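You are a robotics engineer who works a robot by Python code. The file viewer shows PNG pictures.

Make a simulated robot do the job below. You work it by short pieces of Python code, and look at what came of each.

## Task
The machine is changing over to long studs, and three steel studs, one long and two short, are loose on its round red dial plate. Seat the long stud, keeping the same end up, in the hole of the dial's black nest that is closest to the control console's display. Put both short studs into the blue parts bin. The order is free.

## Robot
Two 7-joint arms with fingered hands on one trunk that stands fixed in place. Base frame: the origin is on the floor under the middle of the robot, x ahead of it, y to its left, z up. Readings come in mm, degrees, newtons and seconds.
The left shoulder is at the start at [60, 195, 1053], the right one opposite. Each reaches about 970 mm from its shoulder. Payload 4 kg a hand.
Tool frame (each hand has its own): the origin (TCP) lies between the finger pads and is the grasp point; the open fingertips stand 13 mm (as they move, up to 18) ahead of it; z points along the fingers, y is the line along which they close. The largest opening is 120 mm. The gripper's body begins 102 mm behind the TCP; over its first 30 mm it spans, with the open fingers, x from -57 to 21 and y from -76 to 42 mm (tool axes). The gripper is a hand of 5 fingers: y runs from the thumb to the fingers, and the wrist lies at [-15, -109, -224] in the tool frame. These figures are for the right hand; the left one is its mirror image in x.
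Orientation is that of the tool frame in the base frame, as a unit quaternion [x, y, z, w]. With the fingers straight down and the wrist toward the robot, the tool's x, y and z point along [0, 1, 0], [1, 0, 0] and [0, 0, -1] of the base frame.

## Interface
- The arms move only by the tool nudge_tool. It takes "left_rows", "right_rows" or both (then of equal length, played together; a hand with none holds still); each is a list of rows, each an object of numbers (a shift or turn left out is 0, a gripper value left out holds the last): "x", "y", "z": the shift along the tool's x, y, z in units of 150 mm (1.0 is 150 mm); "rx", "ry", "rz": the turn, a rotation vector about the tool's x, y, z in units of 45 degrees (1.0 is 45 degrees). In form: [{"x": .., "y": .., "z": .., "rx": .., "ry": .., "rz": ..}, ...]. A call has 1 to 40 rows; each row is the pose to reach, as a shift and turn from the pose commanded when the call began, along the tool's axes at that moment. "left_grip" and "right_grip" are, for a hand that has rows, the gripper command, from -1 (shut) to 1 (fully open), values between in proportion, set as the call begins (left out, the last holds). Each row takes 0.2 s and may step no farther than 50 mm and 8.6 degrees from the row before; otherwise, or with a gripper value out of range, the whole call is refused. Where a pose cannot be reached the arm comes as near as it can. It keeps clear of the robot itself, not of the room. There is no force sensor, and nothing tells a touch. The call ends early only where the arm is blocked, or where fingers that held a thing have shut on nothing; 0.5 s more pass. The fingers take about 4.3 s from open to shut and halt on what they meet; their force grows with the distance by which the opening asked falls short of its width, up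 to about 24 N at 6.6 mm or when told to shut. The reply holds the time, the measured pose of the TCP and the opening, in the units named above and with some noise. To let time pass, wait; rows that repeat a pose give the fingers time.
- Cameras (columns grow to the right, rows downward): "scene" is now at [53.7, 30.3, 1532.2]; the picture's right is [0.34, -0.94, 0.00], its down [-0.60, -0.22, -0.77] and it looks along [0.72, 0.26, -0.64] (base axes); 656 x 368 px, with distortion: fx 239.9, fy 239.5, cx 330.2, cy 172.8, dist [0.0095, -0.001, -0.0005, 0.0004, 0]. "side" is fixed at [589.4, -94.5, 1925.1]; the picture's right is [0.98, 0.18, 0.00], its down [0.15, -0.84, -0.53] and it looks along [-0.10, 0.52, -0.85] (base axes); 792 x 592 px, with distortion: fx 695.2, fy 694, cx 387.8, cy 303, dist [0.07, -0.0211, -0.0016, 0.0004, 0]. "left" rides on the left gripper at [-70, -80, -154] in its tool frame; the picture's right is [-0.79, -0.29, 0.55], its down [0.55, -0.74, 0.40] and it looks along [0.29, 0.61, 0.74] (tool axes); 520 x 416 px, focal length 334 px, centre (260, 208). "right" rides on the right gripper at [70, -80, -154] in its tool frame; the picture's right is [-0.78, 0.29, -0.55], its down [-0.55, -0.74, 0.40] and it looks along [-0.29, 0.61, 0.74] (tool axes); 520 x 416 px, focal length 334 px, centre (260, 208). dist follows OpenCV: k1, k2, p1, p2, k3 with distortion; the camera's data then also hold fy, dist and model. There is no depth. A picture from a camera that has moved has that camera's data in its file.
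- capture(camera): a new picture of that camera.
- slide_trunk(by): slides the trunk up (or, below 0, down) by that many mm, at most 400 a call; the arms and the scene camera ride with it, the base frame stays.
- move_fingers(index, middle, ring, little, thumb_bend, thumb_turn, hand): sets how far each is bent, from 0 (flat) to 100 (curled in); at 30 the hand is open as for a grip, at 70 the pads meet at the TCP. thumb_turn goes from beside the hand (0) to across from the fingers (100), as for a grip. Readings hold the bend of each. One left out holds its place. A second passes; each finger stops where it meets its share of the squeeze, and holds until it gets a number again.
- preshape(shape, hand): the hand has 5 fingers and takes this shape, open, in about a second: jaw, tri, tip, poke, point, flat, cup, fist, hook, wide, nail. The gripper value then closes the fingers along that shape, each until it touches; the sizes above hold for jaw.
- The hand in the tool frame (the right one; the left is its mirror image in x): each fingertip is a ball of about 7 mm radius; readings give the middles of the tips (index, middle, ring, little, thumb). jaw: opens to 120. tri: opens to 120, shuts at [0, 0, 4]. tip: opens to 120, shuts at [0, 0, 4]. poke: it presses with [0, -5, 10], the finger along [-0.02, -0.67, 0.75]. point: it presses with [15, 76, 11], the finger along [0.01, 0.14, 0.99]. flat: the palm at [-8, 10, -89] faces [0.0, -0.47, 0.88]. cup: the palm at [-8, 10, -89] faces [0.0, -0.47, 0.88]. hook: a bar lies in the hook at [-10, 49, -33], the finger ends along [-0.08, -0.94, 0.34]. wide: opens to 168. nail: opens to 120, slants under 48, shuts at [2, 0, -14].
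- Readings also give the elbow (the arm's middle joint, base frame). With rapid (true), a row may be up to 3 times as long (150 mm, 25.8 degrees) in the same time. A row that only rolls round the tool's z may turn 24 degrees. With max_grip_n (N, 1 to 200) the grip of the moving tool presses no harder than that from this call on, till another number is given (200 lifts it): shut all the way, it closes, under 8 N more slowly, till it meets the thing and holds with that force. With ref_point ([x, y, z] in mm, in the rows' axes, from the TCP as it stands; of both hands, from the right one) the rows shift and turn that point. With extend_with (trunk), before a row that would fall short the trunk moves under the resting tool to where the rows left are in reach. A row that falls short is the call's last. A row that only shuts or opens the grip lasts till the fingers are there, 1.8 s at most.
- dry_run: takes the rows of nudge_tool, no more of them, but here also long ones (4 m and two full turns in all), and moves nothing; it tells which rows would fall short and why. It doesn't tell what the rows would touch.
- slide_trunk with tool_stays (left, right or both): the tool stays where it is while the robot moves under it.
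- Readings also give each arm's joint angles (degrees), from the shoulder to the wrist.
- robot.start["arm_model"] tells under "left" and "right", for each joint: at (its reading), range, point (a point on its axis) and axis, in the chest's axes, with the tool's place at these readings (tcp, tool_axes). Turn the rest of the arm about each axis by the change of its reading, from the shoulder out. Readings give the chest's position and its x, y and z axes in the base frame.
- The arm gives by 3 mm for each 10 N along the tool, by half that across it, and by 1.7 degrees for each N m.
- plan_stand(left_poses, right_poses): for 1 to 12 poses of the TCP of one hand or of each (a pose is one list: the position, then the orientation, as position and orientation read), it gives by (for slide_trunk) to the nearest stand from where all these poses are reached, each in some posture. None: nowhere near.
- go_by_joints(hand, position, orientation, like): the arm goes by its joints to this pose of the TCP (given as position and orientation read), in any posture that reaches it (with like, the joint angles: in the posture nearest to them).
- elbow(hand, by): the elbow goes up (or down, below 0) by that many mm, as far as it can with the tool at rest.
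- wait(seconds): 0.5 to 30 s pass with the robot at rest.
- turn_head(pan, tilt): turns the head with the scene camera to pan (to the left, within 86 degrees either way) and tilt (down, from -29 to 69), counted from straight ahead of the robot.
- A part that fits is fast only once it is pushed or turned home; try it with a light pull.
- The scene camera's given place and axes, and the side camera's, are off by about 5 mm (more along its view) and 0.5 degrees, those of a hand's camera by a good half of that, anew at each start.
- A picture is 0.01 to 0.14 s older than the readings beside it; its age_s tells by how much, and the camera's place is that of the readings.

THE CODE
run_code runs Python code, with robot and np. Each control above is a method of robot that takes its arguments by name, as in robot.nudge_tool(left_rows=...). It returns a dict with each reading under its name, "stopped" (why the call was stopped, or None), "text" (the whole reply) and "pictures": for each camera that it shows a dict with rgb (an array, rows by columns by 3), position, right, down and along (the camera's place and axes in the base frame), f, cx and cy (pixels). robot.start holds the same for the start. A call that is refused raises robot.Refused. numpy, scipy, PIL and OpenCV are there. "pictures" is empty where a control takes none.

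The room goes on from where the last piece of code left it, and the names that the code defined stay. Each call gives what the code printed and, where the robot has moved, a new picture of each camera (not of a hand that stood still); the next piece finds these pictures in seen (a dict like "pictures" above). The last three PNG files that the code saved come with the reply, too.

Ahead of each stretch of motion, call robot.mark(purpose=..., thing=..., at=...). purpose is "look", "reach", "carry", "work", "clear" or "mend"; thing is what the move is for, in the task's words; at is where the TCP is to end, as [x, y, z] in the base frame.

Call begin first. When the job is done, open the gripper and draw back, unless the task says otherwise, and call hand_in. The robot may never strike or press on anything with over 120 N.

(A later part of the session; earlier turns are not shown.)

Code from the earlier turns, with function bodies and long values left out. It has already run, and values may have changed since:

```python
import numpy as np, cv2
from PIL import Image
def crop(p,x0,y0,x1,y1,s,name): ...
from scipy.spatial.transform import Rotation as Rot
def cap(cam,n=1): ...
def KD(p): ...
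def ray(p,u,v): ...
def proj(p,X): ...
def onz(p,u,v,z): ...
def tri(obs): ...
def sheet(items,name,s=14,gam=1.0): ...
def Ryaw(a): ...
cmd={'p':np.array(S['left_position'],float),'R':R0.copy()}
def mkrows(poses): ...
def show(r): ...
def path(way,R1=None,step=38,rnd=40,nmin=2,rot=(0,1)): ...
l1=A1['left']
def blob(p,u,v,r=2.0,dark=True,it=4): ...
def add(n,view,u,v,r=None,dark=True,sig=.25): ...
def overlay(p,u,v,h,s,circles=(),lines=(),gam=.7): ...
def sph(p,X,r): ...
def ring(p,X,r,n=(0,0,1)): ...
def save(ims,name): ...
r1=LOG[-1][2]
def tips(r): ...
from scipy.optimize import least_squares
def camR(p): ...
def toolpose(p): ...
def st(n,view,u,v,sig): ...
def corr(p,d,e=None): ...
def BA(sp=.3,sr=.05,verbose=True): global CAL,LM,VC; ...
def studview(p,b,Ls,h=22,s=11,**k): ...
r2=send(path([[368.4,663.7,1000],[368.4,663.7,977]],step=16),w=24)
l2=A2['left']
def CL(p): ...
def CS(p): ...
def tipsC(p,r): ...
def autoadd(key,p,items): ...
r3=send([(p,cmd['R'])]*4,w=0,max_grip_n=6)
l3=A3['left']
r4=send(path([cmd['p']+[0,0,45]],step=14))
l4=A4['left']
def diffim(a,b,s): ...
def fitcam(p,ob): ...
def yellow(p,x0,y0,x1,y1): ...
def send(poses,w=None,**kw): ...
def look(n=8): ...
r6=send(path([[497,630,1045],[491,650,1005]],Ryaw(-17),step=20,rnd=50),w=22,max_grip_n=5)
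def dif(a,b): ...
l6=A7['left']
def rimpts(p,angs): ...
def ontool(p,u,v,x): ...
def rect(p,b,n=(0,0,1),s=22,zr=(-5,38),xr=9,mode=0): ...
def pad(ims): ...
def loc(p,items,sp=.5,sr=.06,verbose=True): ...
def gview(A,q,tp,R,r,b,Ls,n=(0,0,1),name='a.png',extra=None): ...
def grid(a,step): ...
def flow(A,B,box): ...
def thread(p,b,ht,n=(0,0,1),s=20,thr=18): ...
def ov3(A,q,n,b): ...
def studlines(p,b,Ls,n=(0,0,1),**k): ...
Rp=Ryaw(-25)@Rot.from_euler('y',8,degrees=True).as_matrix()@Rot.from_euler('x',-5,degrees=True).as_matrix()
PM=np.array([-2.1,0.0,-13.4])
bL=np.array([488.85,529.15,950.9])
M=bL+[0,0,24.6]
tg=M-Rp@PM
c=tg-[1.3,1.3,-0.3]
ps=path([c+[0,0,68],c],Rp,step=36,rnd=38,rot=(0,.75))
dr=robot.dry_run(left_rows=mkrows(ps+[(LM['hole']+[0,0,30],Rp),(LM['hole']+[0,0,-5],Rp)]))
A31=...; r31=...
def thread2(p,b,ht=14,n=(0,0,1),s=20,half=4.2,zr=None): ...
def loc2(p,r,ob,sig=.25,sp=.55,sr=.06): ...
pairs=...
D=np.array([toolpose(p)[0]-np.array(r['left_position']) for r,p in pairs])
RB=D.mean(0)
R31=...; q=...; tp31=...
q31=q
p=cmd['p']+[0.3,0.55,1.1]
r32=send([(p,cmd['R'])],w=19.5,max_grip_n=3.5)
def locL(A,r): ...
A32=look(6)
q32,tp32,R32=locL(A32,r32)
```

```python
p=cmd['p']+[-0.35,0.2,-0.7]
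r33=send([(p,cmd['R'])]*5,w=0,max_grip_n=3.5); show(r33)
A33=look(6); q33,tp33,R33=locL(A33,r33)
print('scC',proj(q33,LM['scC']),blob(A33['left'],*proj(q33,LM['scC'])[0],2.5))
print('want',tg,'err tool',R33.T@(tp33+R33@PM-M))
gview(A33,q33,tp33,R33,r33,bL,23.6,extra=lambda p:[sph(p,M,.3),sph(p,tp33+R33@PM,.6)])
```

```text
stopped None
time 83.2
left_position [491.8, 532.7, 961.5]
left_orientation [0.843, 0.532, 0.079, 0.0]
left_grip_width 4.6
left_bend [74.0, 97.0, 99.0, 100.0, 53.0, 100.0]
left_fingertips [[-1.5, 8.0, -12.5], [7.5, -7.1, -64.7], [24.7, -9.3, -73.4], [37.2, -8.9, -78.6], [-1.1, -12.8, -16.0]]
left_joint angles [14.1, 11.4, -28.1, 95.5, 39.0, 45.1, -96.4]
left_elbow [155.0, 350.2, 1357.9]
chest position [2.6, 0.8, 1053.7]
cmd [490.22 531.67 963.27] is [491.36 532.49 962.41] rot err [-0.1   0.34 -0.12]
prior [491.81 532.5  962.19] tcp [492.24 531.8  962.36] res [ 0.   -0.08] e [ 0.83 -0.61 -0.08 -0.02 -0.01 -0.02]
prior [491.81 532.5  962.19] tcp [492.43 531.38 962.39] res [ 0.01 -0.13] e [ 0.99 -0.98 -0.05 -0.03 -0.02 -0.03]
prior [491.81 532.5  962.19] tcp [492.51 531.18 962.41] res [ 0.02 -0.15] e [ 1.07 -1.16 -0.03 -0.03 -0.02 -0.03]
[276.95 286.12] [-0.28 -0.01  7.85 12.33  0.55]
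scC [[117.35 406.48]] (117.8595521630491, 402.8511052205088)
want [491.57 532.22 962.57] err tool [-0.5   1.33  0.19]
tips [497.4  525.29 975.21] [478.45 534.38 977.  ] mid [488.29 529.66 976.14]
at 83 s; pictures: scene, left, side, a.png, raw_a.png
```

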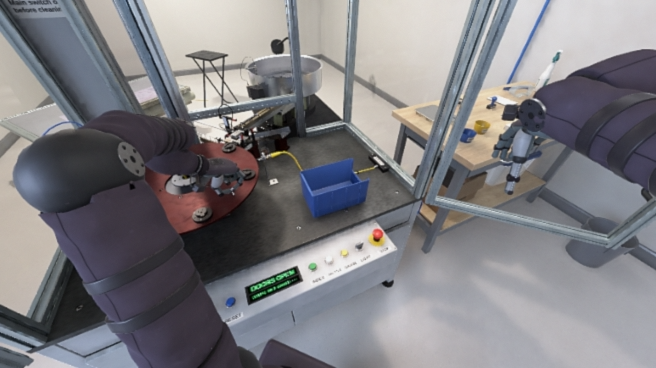

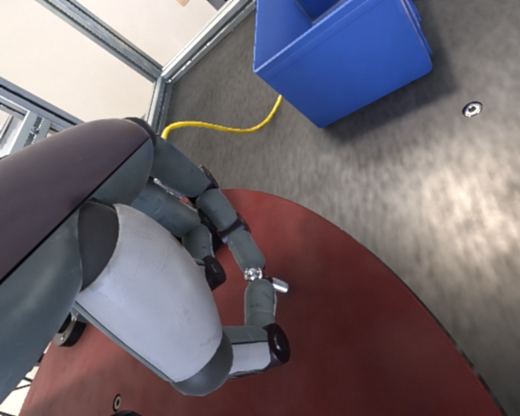

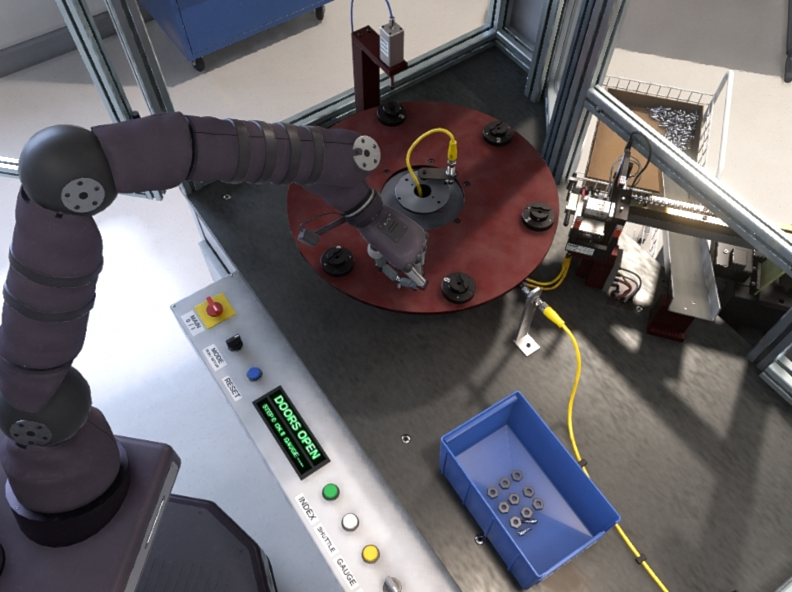

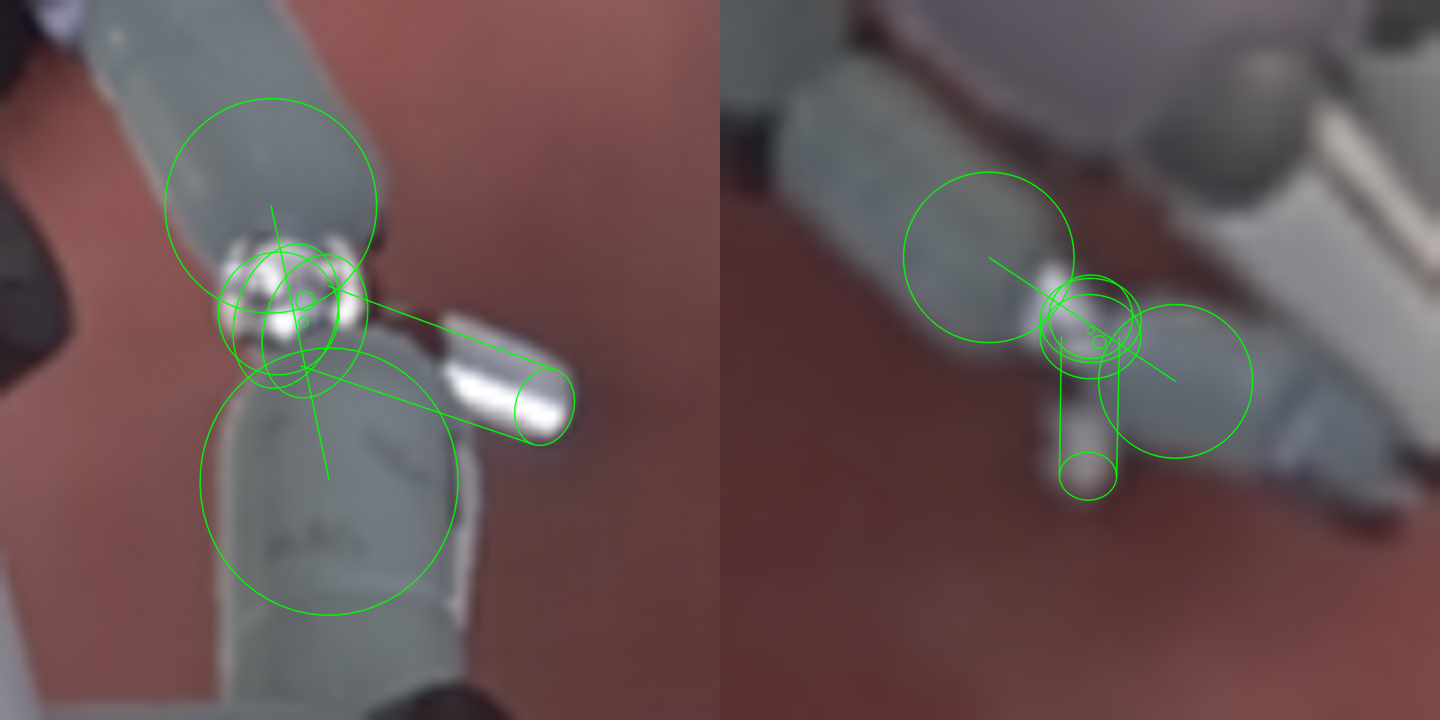

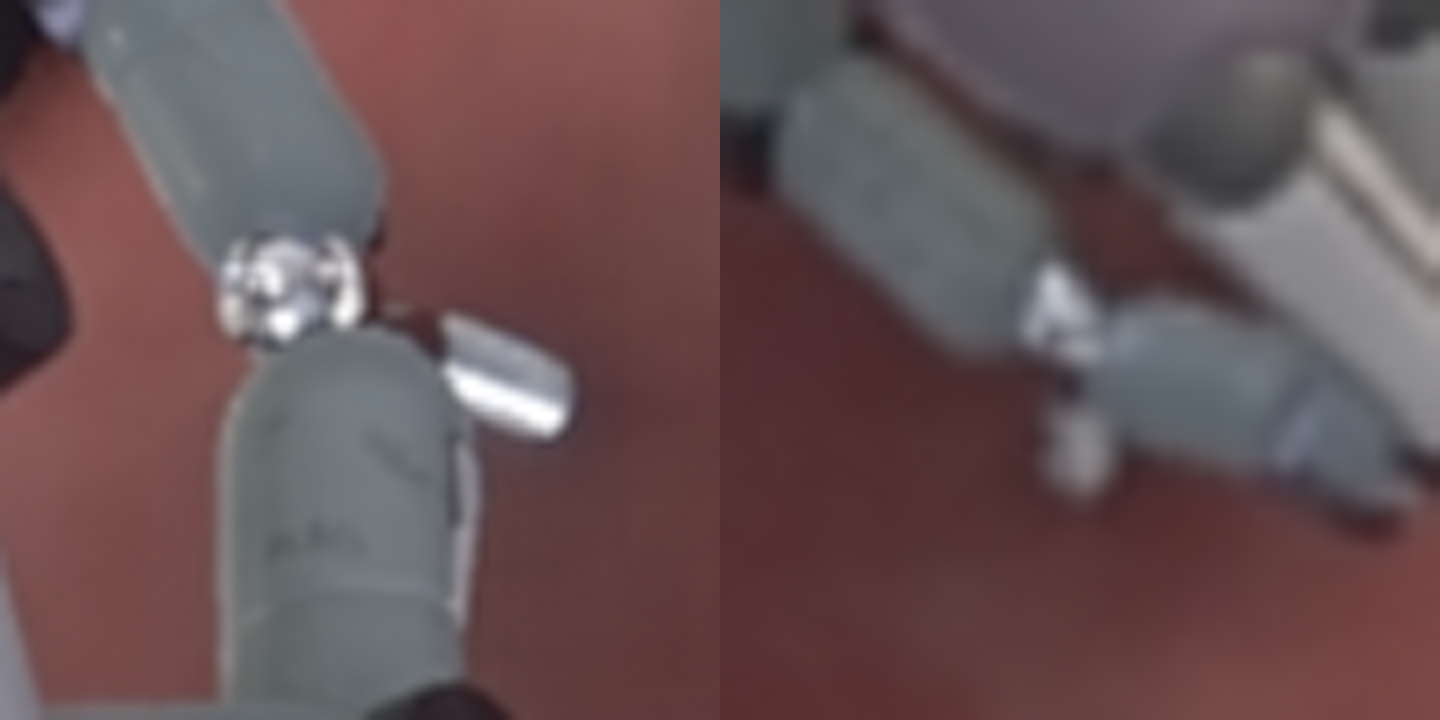

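```python
def track(pa,pb,u,v,h=10):
    f=lambda p: cv2.GaussianBlur(p['rgbf'].mean(2).astype(np.float32),(0,0),.8)
    a=f(pa)[int(v)-h:int(v)+h,int(u)-h:int(u)+h]; W=np.array([[1,0,int(u)-h],[0,1,int(v)-h]],np.float32)
    cc,W=cv2.findTransformECC(a,f(pb),W,cv2.MOTION_TRANSLATION,(3,100,1e-6),None,1); return np.array([u,v])+W[:,2]-[int(u)-h,int(v)-h]
feat=[(*blob(A32['left'],*proj(q32,LM['scC'])[0],2.5),950.85),(473,110,801.5),(255,71,928.4),(322,127,801.5)]
print(feat[0],proj(q32,LM['scC']))
FL=[(onz(q32,u,v,z),(u,v)) for u,v,z in feat]
for A,r in [(A31,r31),(A33,r33)]:
    ob=[(X,track(A32['left'],A['left'],*uv,h=9)) for X,uv in FL]; print([np.round(o[1]-np.array(f[1]),2) for o,f in zip(ob,FL)])
    qq,tt,RR=loc2(A['left'],r,ob,sig=.12)
q33,tp33,R33=qq,tt,RR
def sview(A,q,b,n,name,extra=None,hl=30,hs=12):
    out=[];raw=[]
    for p,h,s in [(q,hl,720//(2*hl)),(CS(A['side']),hs,720//(2*hs))]:
        u,v=proj(p,np.array(b)+[0,0,11])[0].round(); print('centre',u,v,'scale',s)
        out.append(overlay(p,u,v,h,s,lines=studlines(p,b,24,n=n)+(extra(p) if extra else []))); raw.append(overlay(p,u,v,h,s))
    Image.fromarray(np.vstack([np.hstack(out),np.hstack(raw)])).save(name)
sview(A32,q32,bL,(0,0,1),'a.png'); sview(A33,q33,bL,(0,0,1),'b.png')
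```

```text
(118.9101086781414, 404.3833521039428, 950.85) [[118.65 404.37]]
[array([-2.62, -0.7 ]), array([-1.59, -0.82]), array([-1.79, -0.82]), array([-1.38, -0.65])]
prior [491.5  530.73 961.44] tcp [491.03 531.41 961.6 ] res [-0.02  0.04 -0.06 -0.01  0.04 -0.01  0.07 -0.01] e [-0.34  1.01 -0.2   0.03  0.01  0.04]
[array([-1.03, -1.69]), array([-0.71, -1.24]), array([-0.73, -1.  ]), array([-0.42, -0.85])]
prior [491.81 532.5  962.19] tcp [491.12 532.58 962.33] res [ 0.05  0.09 -0.05 -0.05  0.06 -0.05 -0.08 -0.01] e [-0.29  0.06 -0.14 -0.1  -0.06  0.13]
centre 274.0 283.0 scale 12
centre 400.0 284.0 scale 30
centre 272.0 281.0 scale 12
centre 400.0 284.0 scale 30
at 83 s; pictures: a.png, b.png
```

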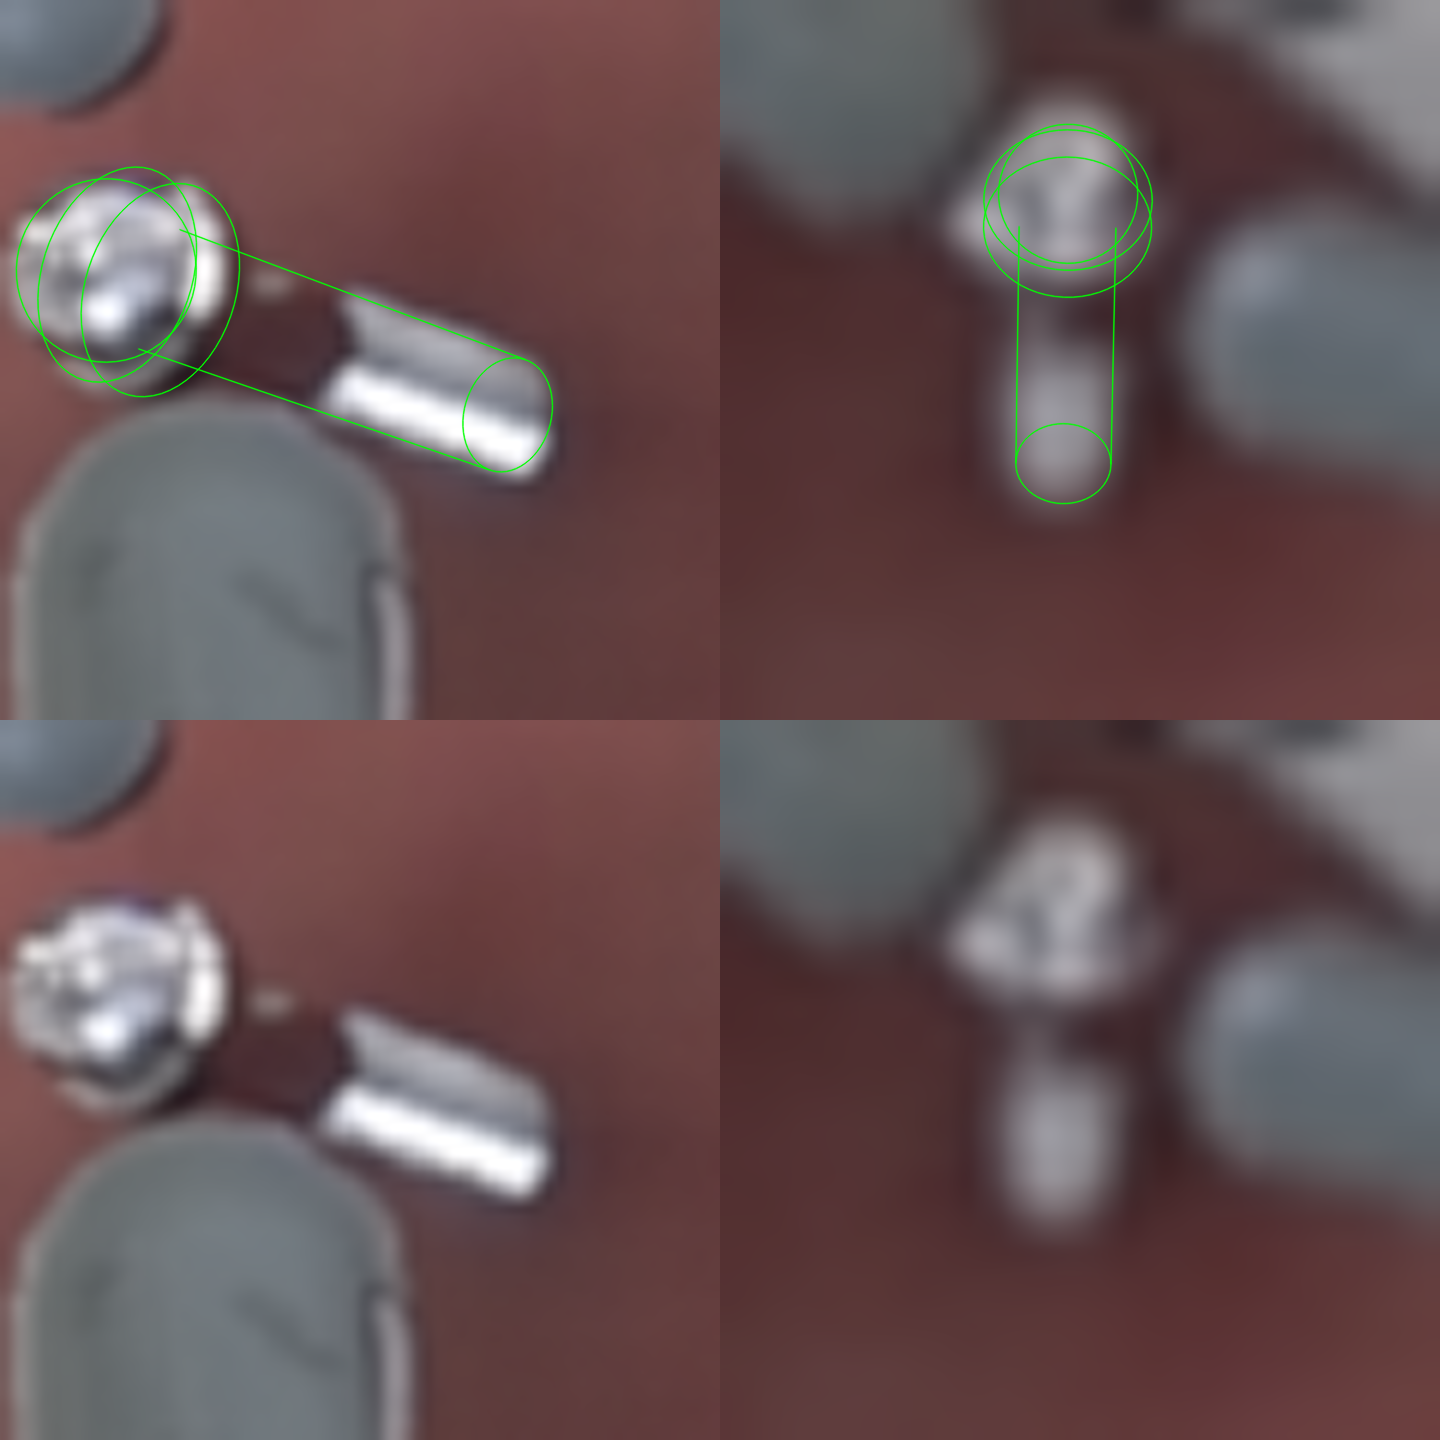

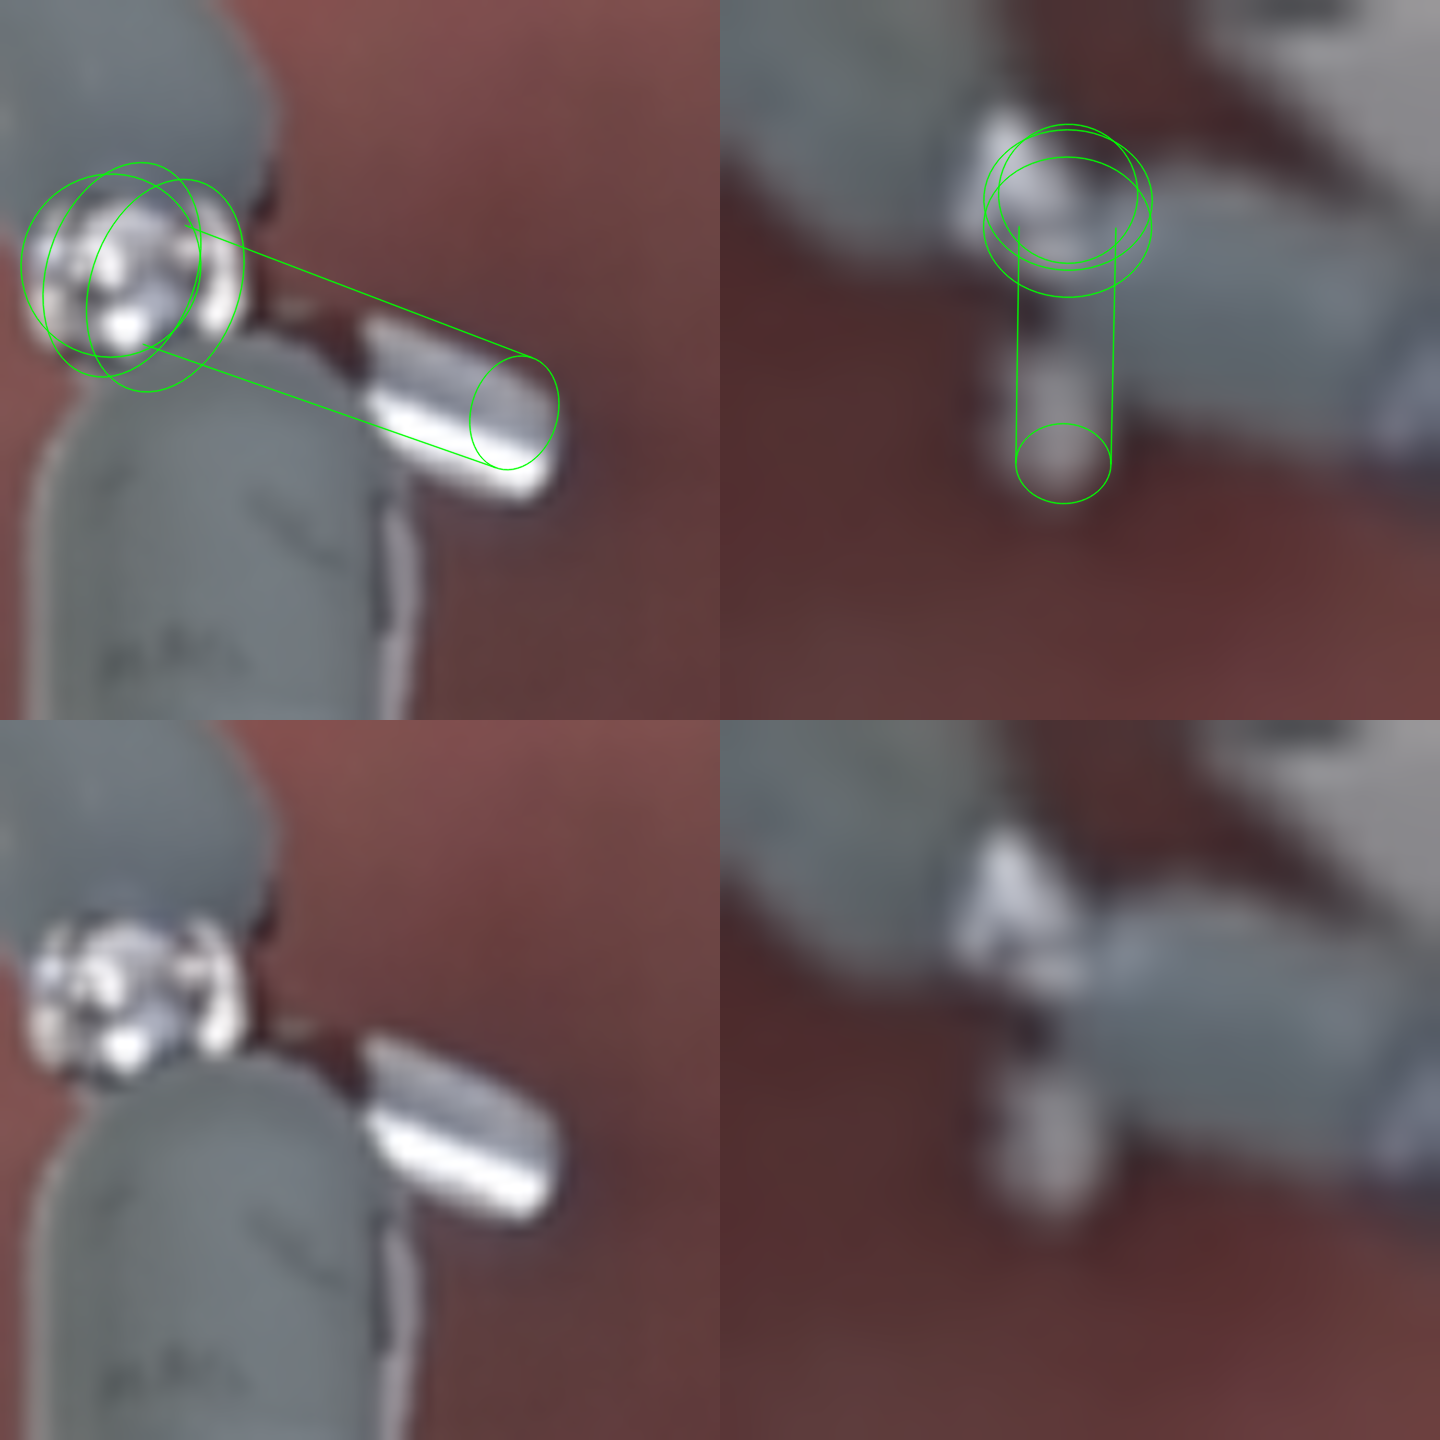

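```python
ub=proj(q33,bL)[0]+np.array([0,22])/12; B33=onz(q33,*ub,951.0); uh=proj(q33,bL+[0,0,27.3])[0]+np.array([15,20])/12; H33=onz(q33,*uh,951.0+27.28)
Bt=R33.T@(B33-tp33); Ht=R33.T@(H33-tp33); nW=(H33-B33)/np.linalg.norm(H33-B33); print(ub,uh,B33,H33,Bt,Ht,np.degrees(nW[:2]))
Rq=Rot.from_rotvec(np.cross(nW,[0,0,1])).as_matrix()@cmd['R']
HOLE=LM['hole'].copy(); print(HOLE)
tgh=HOLE+[0,0,7.5]-Rq@Bt; off=np.array([1.0,0.7,-0.9]); c=tgh-off
fin=HOLE+[0,0,-14]-Rq@Bt
robot.mark(purpose='carry',thing='long stud',at=[float(x) for x in fin.round()])
p0=cmd['p'].copy()
ps=path([p0+[0,0,42],[c[0],c[1],p0[2]+42],c],Rq,step=20,rnd=25,rot=(.15,.8))
print(len(ps)); print(np.array([p+R@Bt+off for p,R in ps]))
r34=send(ps,max_grip_n=1.5); show(r34)
A34=look(8)
q=CL(A34['left']); print({n:proj(q,LM[n])[0].round(1) for n in ['hole','nsA','nsB','nsC','pinA']})
sview(A34,q,A34['tp']+A34['R']@Bt,A34['R']@(Ht-Bt),'a.png',extra=lambda p:[ring(p,HOLE,3)],hl=36)
```

```text
[284.83 287.21] [252.5  274.77] [488.07 529.88 951.  ] [487.37 529.25 978.28] [-5.22 -2.52 10.55] [ -2.42  -0.59 -16.53] [-1.46 -1.32]
[376.93 557.63 970.79]
11
[[488.23 529.72 954.47]
 [488.23 529.72 964.8 ]
 [485.72 530.33 981.46]
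 [471.48 533.88 992.32]
 [453.11 538.48 993.08]
 [434.7  543.09 993.11]
 [416.29 547.7  993.14]
 [397.88 552.32 993.11]
 [381.8  556.4  989.98]
 [376.93 557.63 981.74]
 [376.93 557.63 978.29]]
stopped None
time 85.8
left_position [378.8, 561.5, 989.4]
left_orientation [0.843, 0.535, 0.063, 0.004]
left_grip_width 3.7
left_bend [73.0, 95.0, 97.0, 98.0, 53.0, 100.0]
left_fingertips [[-2.7, 7.4, -11.4], [7.5, -7.1, -61.2], [24.0, -10.7, -69.6], [37.2, -9.4, -76.1], [-1.4, -11.9, -13.6]]
left_joint angles [17.9, 0.5, -33.5, 100.7, 34.5, 54.5, -100.1]
left_elbow [89.0, 345.6, 1372.4]
chest position [2.3, 0.8, 1053.7]
cmd [379.21 559.85 990.4 ] is [379.36 560.51 990.13] rot err [-0.32  0.13  0.02]
{'hole': array([292.3, 289.8]), 'nsA': array([318.4, 260.5]), 'nsB': array([316.5, 327.9]), 'nsC': array([272.6, 295.5]), 'pinA': array([335.3, 294.2])}
centre 273.0 282.0 scale 10
centre 336.0 250.0 scale 30
at 86 s; pictures: scene, left, side, a.png
```

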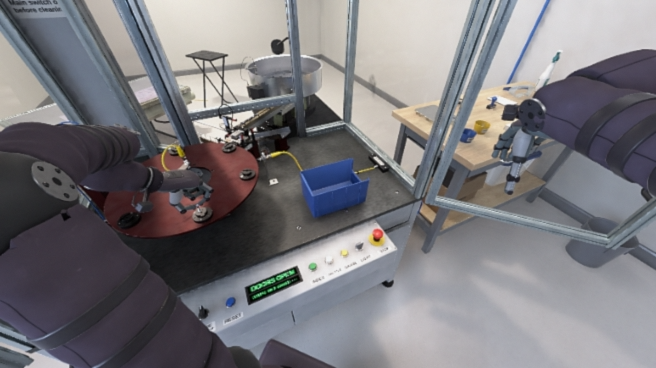

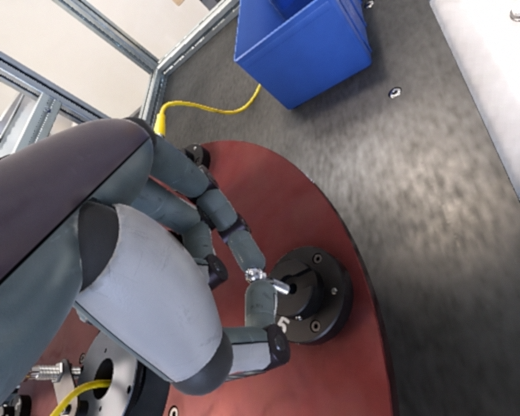

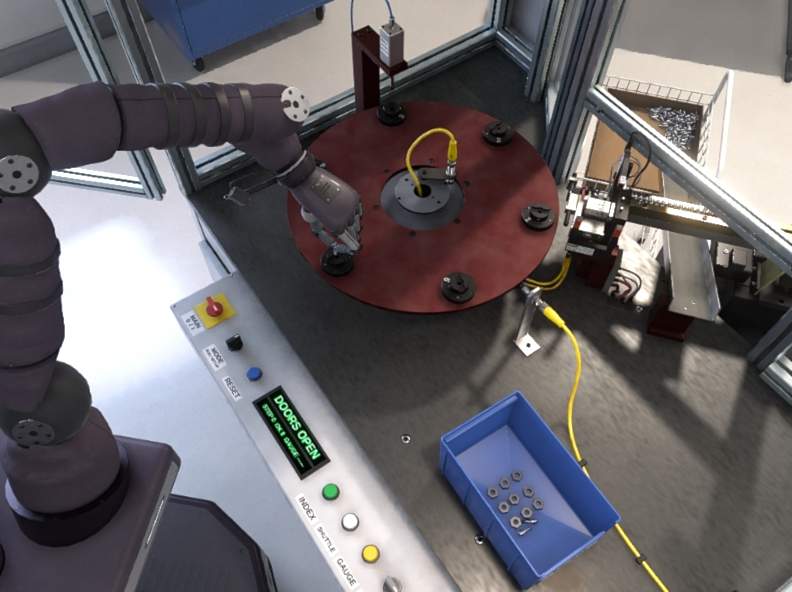

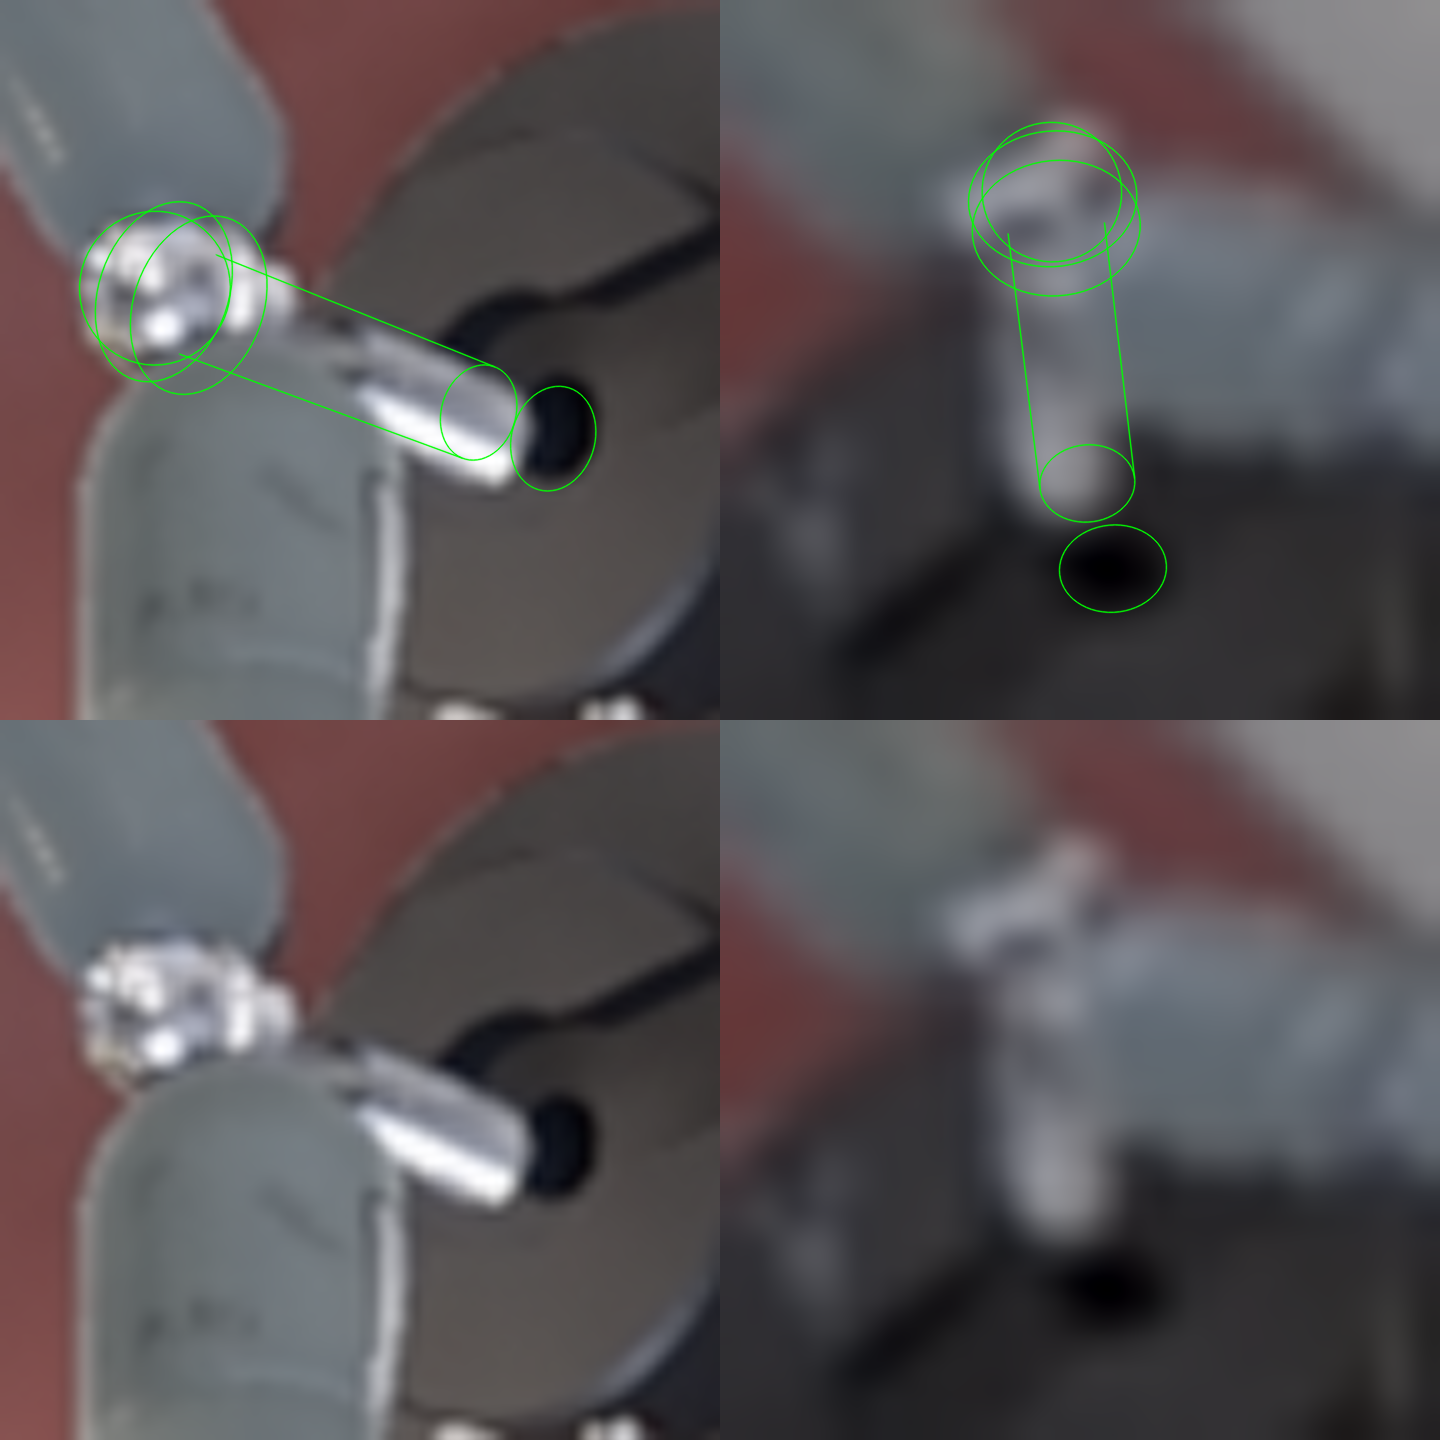

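```python
from scipy.ndimage import map_coordinates, gaussian_filter1d
def samp(p,P):
    return map_coordinates(p['rgbf'][...,1],[P[...,1]-.5,P[...,0]-.5],order=3,mode='nearest')
def tippix(p,uv,ang=21.):
    uv=np.array(uv,float); a=np.array([np.cos(np.radians(ang)),np.sin(np.radians(ang))]); e=np.array([-a[1],a[0]])
    for it in range(3):
        xs=np.arange(-8,8,.05); ts=np.arange(-5,-1,.25)
        pr=samp(p,uv+xs[None,:,None]*e+ts[:,None,None]*a).mean(0); g=np.gradient(gaussian_filter1d(pr,8))
        x0=xs[np.argmax(np.where(xs<-3,g,-9))]; x1=xs[np.argmin(np.where(xs>3,g,9))]; xc=(x0+x1)/2
        ts=np.arange(0,8,.05); xs=xc+np.arange(-1.5,1.6,.25)
        pr=samp(p,uv+xs[None,:,None]*e+ts[:,None,None]*a).mean(1); t1=ts[np.argmin(np.gradient(gaussian_filter1d(pr,8)))]
        uv=uv+xc*e+(t1-3.6)*a
    return uv,x1-x0
for A,q in [(A31,q31),(A32,q32)]:
    u0=proj(q,bL)[0]; t,w=tippix(A['left'],u0,20); h0=proj(q,bL+[0,0,27.3])[0]; print(t-u0,w,np.array(blob(A['left'],*(h0+[0,3.5]),2.2,False))-h0)
t33,w=tippix(A33['left'],ub); h33=np.array(blob(A33['left'],*(uh+[0,3.5]),2.2,False)); print(t33,w,ub,h33,uh)
t34,w=tippix(A34['left'],ub+[1,2],23); h34=np.array(blob(A34['left'],*h33,2.2,False)); print(t34,w,h34)
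def locN(A,r,names=(('nsA',3.2),('nsB',3.2))):
    q=CL(A['left']); ob=[(LM[n],np.array(blob(A['left'],*proj(q,LM[n])[0],rr,True,it=8))) for n,rr in names]; print([o[1] for o in ob])
    return loc2(A['left'],r,ob,sig=.2)
q34,tp34,R34=locN(A34,r34)
save([overlay(q34,310,293,50,9,gam=.5,lines=[ring(q34,HOLE,3),ring(q34,LM['nsA'],3.7),ring(q34,LM['nsB'],3.7),ring(q34,HOLE+[0,0,3.5],17),ring(q34,[HOLE[0],HOLE[1],961.1],29)]),overlay(q34,310,293,50,9,gam=.5)],'a.png')
```

```text
[-0.13 -0.66] 9.299999999999969 [0.01 3.16]
[ 0.06 -0.46] 9.099999999999966 [-0.02  3.35]
[284.92 286.85] 8.749999999999968 [284.83 287.21] [252.54 278.17] [252.5  274.77]
[286.11 288.95] 9.249999999999968 [253.38 278.65]
[array([317.97, 258.89]), array([315.94, 326.32])]
prior [379.31 560.91 990.  ] tcp [378.91 561.11 989.54] res [-0.    0.09  0.03 -0.05] e [-0.4   0.58 -0.55  0.    0.02  0.01]
at 86 s; pictures: a.png
```

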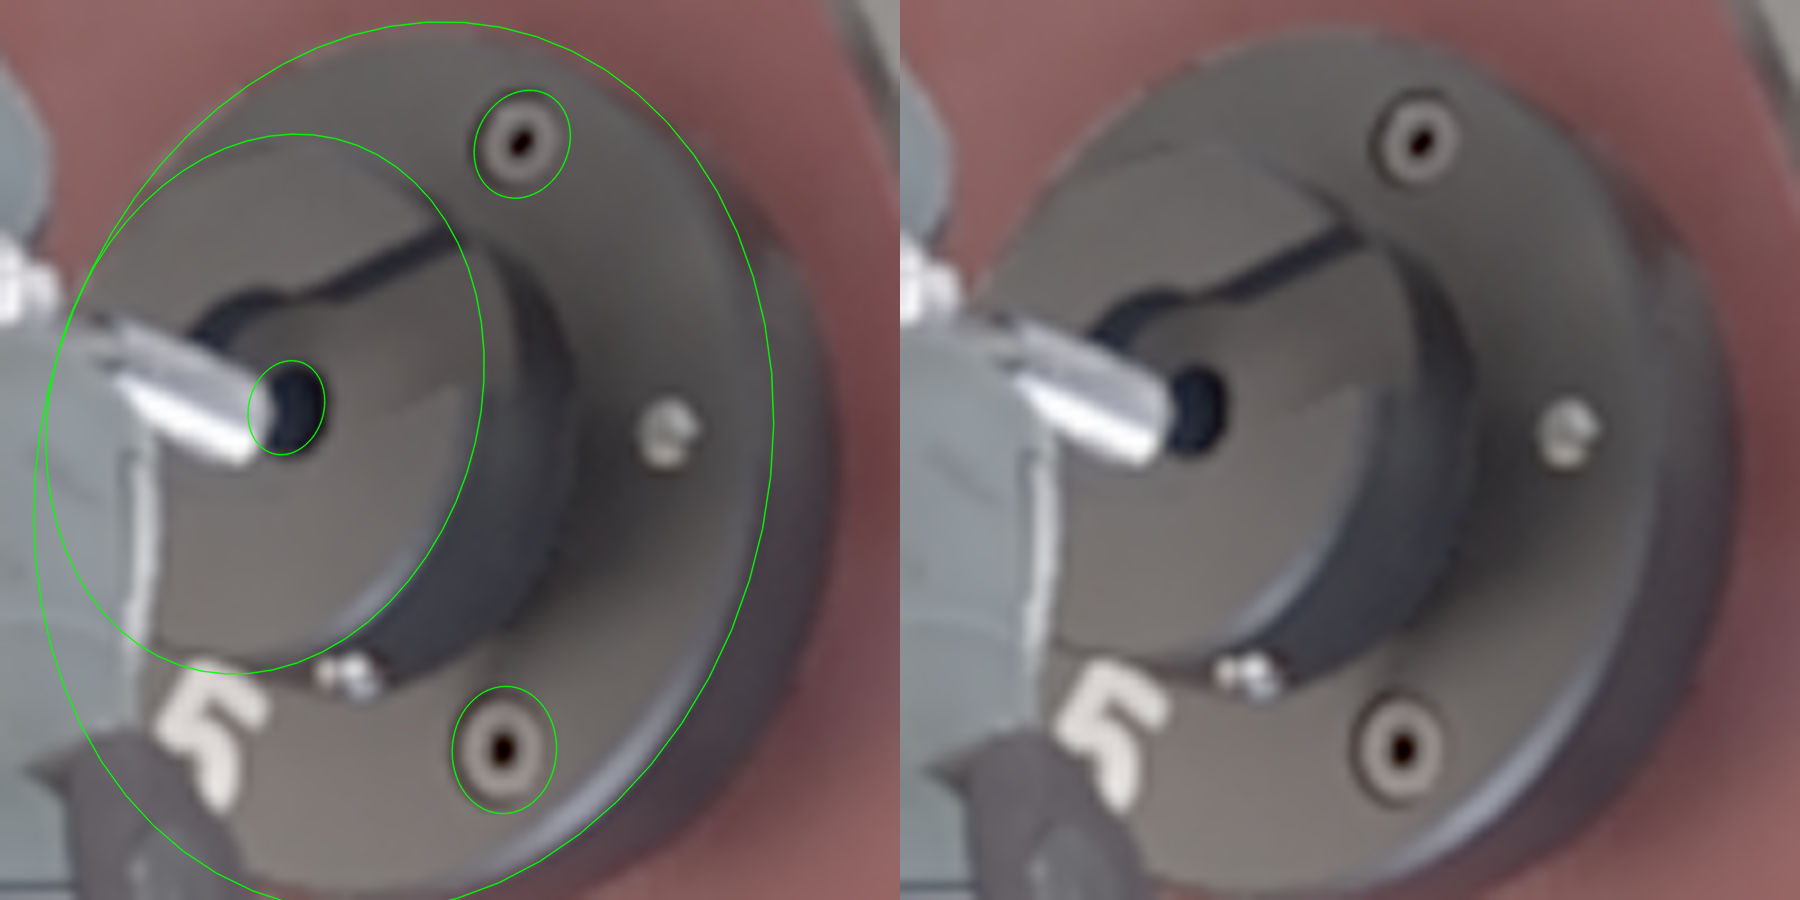

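```python
HOLE=onz(q34,*(proj(q34,LM['hole'])[0]+[.3,.35]),970.65); print('HOLE',HOLE)
def intool(q,tp,R,uv,z):
    o,d=ray(q,*uv); o=R.T@(o-tp); d=R.T@d; return o+d*(z-o[2])/d[2]
def state(A,r,t0,h0,ang=23):
    q,tp,R=locN(A,r); t,w=tippix(A['left'],t0,ang); h=np.array(blob(A['left'],*h0,2.2,False))
    dz=(h-h33)@np.array([1.07,.47])/(1.07**2+.47**2)*.9
    Bk=intool(q,tp,R,t+[0,.2],Bt[2]-.1+dz); Hk=intool(q,tp,R,h-[0,3.45],Ht[2]+dz)
    B=tp+R@Bk; H=tp+R@Hk; n=(H-B)/np.linalg.norm(H-B)
    print('tip px',t,w,'head px',h,'dz',round(dz,2),'Bk',Bk,'len',np.linalg.norm(H-B).round(2)); print('base-hole',B-HOLE,'tilt',np.degrees(n[:2]),'hole px',proj(q,HOLE)[0])
    return dict(q=q,tp=tp,R=R,t=t,h=h,B=B,n=n,Bk=Bk)
s34=state(A34,r34,t34,h34)
def goto_base(s,dB,straighten=0.,rows=(.35,.8,1),**kw):
    dR=np.cross(s['n'],[0,0,1])*straighten; p0=cmd['p'].copy(); Rc=cmd['R'].copy(); ps=[]
    for k in rows:
        Rk=Rot.from_rotvec(dR*k).as_matrix()@Rc; ps.append((p0+np.array(dB)*k+Rc@s['Bk']-Rk@s['Bk'],Rk))
    return send(ps,**kw)
sview(A34,s34['q'],s34['B'],s34['n'],'b.png',extra=lambda p:[ring(p,HOLE,3)],hl=36)
r35=goto_base(s34,HOLE+[0,0,2.2]-s34['B'],straighten=1.0); show(r35)
A35=look(8); s35=state(A35,r35,s34['t'],s34['h'])
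sview(A35,s35['q'],s35['B'],s35['n'],'a.png',extra=lambda p:[ring(p,HOLE,3)],hl=36)
```

```text
HOLE [376.73 557.7  970.65]
[array([317.97, 258.89]), array([315.94, 326.32])]
prior [379.31 560.91 990.  ] tcp [378.91 561.11 989.54] res [-0.    0.09  0.03 -0.05] e [-0.4   0.58 -0.55  0.    0.02  0.01]
tip px [286.12 288.93] 9.249999999999968 head px [253.38 278.65] dz 0.75 Bk [-5.26 -3.58 11.2 ] len 27.29
base-hole [-2.03  0.89  6.98] tilt [ 1.85 -0.76] hole px [292.08 288.62]
centre 274.0 284.0 scale 10
centre 335.0 250.0 scale 30
stopped None
time 86.7
left_position [381.2, 560.2, 985.7]
left_orientation [0.842, 0.534, 0.073, 0.016]
left_grip_width 3.7
left_bend [73.0, 95.0, 97.0, 98.0, 53.0, 100.0]
left_fingertips [[-2.7, 7.4, -11.4], [7.5, -7.1, -61.2], [24.0, -10.7, -69.6], [37.2, -9.4, -76.1], [-1.4, -11.9, -13.6]]
left_joint angles [18.6, 1.1, -34.0, 100.8, 37.8, 54.8, -103.2]
left_elbow [88.3, 349.1, 1373.2]
chest position [2.2, 0.9, 1053.7]
cmd [380.86 559.12 985.71] is [382.01 559.64 987.43] rot err [-0.09  0.15 -0.08]
[array([318.09, 262.31]), array([315.11, 331.62])]
prior [381.83 559.83 986.8 ] tcp [381.76 560.02 986.36] res [ 0.    0.15  0.01 -0.11] e [-0.21  0.36 -1.04  0.01  0.01  0.01]
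tip px [286.13 288.9 ] 9.349999999999968 head px [253.22 278.56] dz 0.61 Bk [-5.33 -3.64 11.05] len 27.31
base-hole [ 1.1  -0.35  3.83] tilt [ 0.2  -0.17] hole px [291.06 292.44]
centre 274.0 284.0 scale 10
centre 337.0 252.0 scale 30
at 87 s; pictures: scene, left, side, b.png, a.png
```

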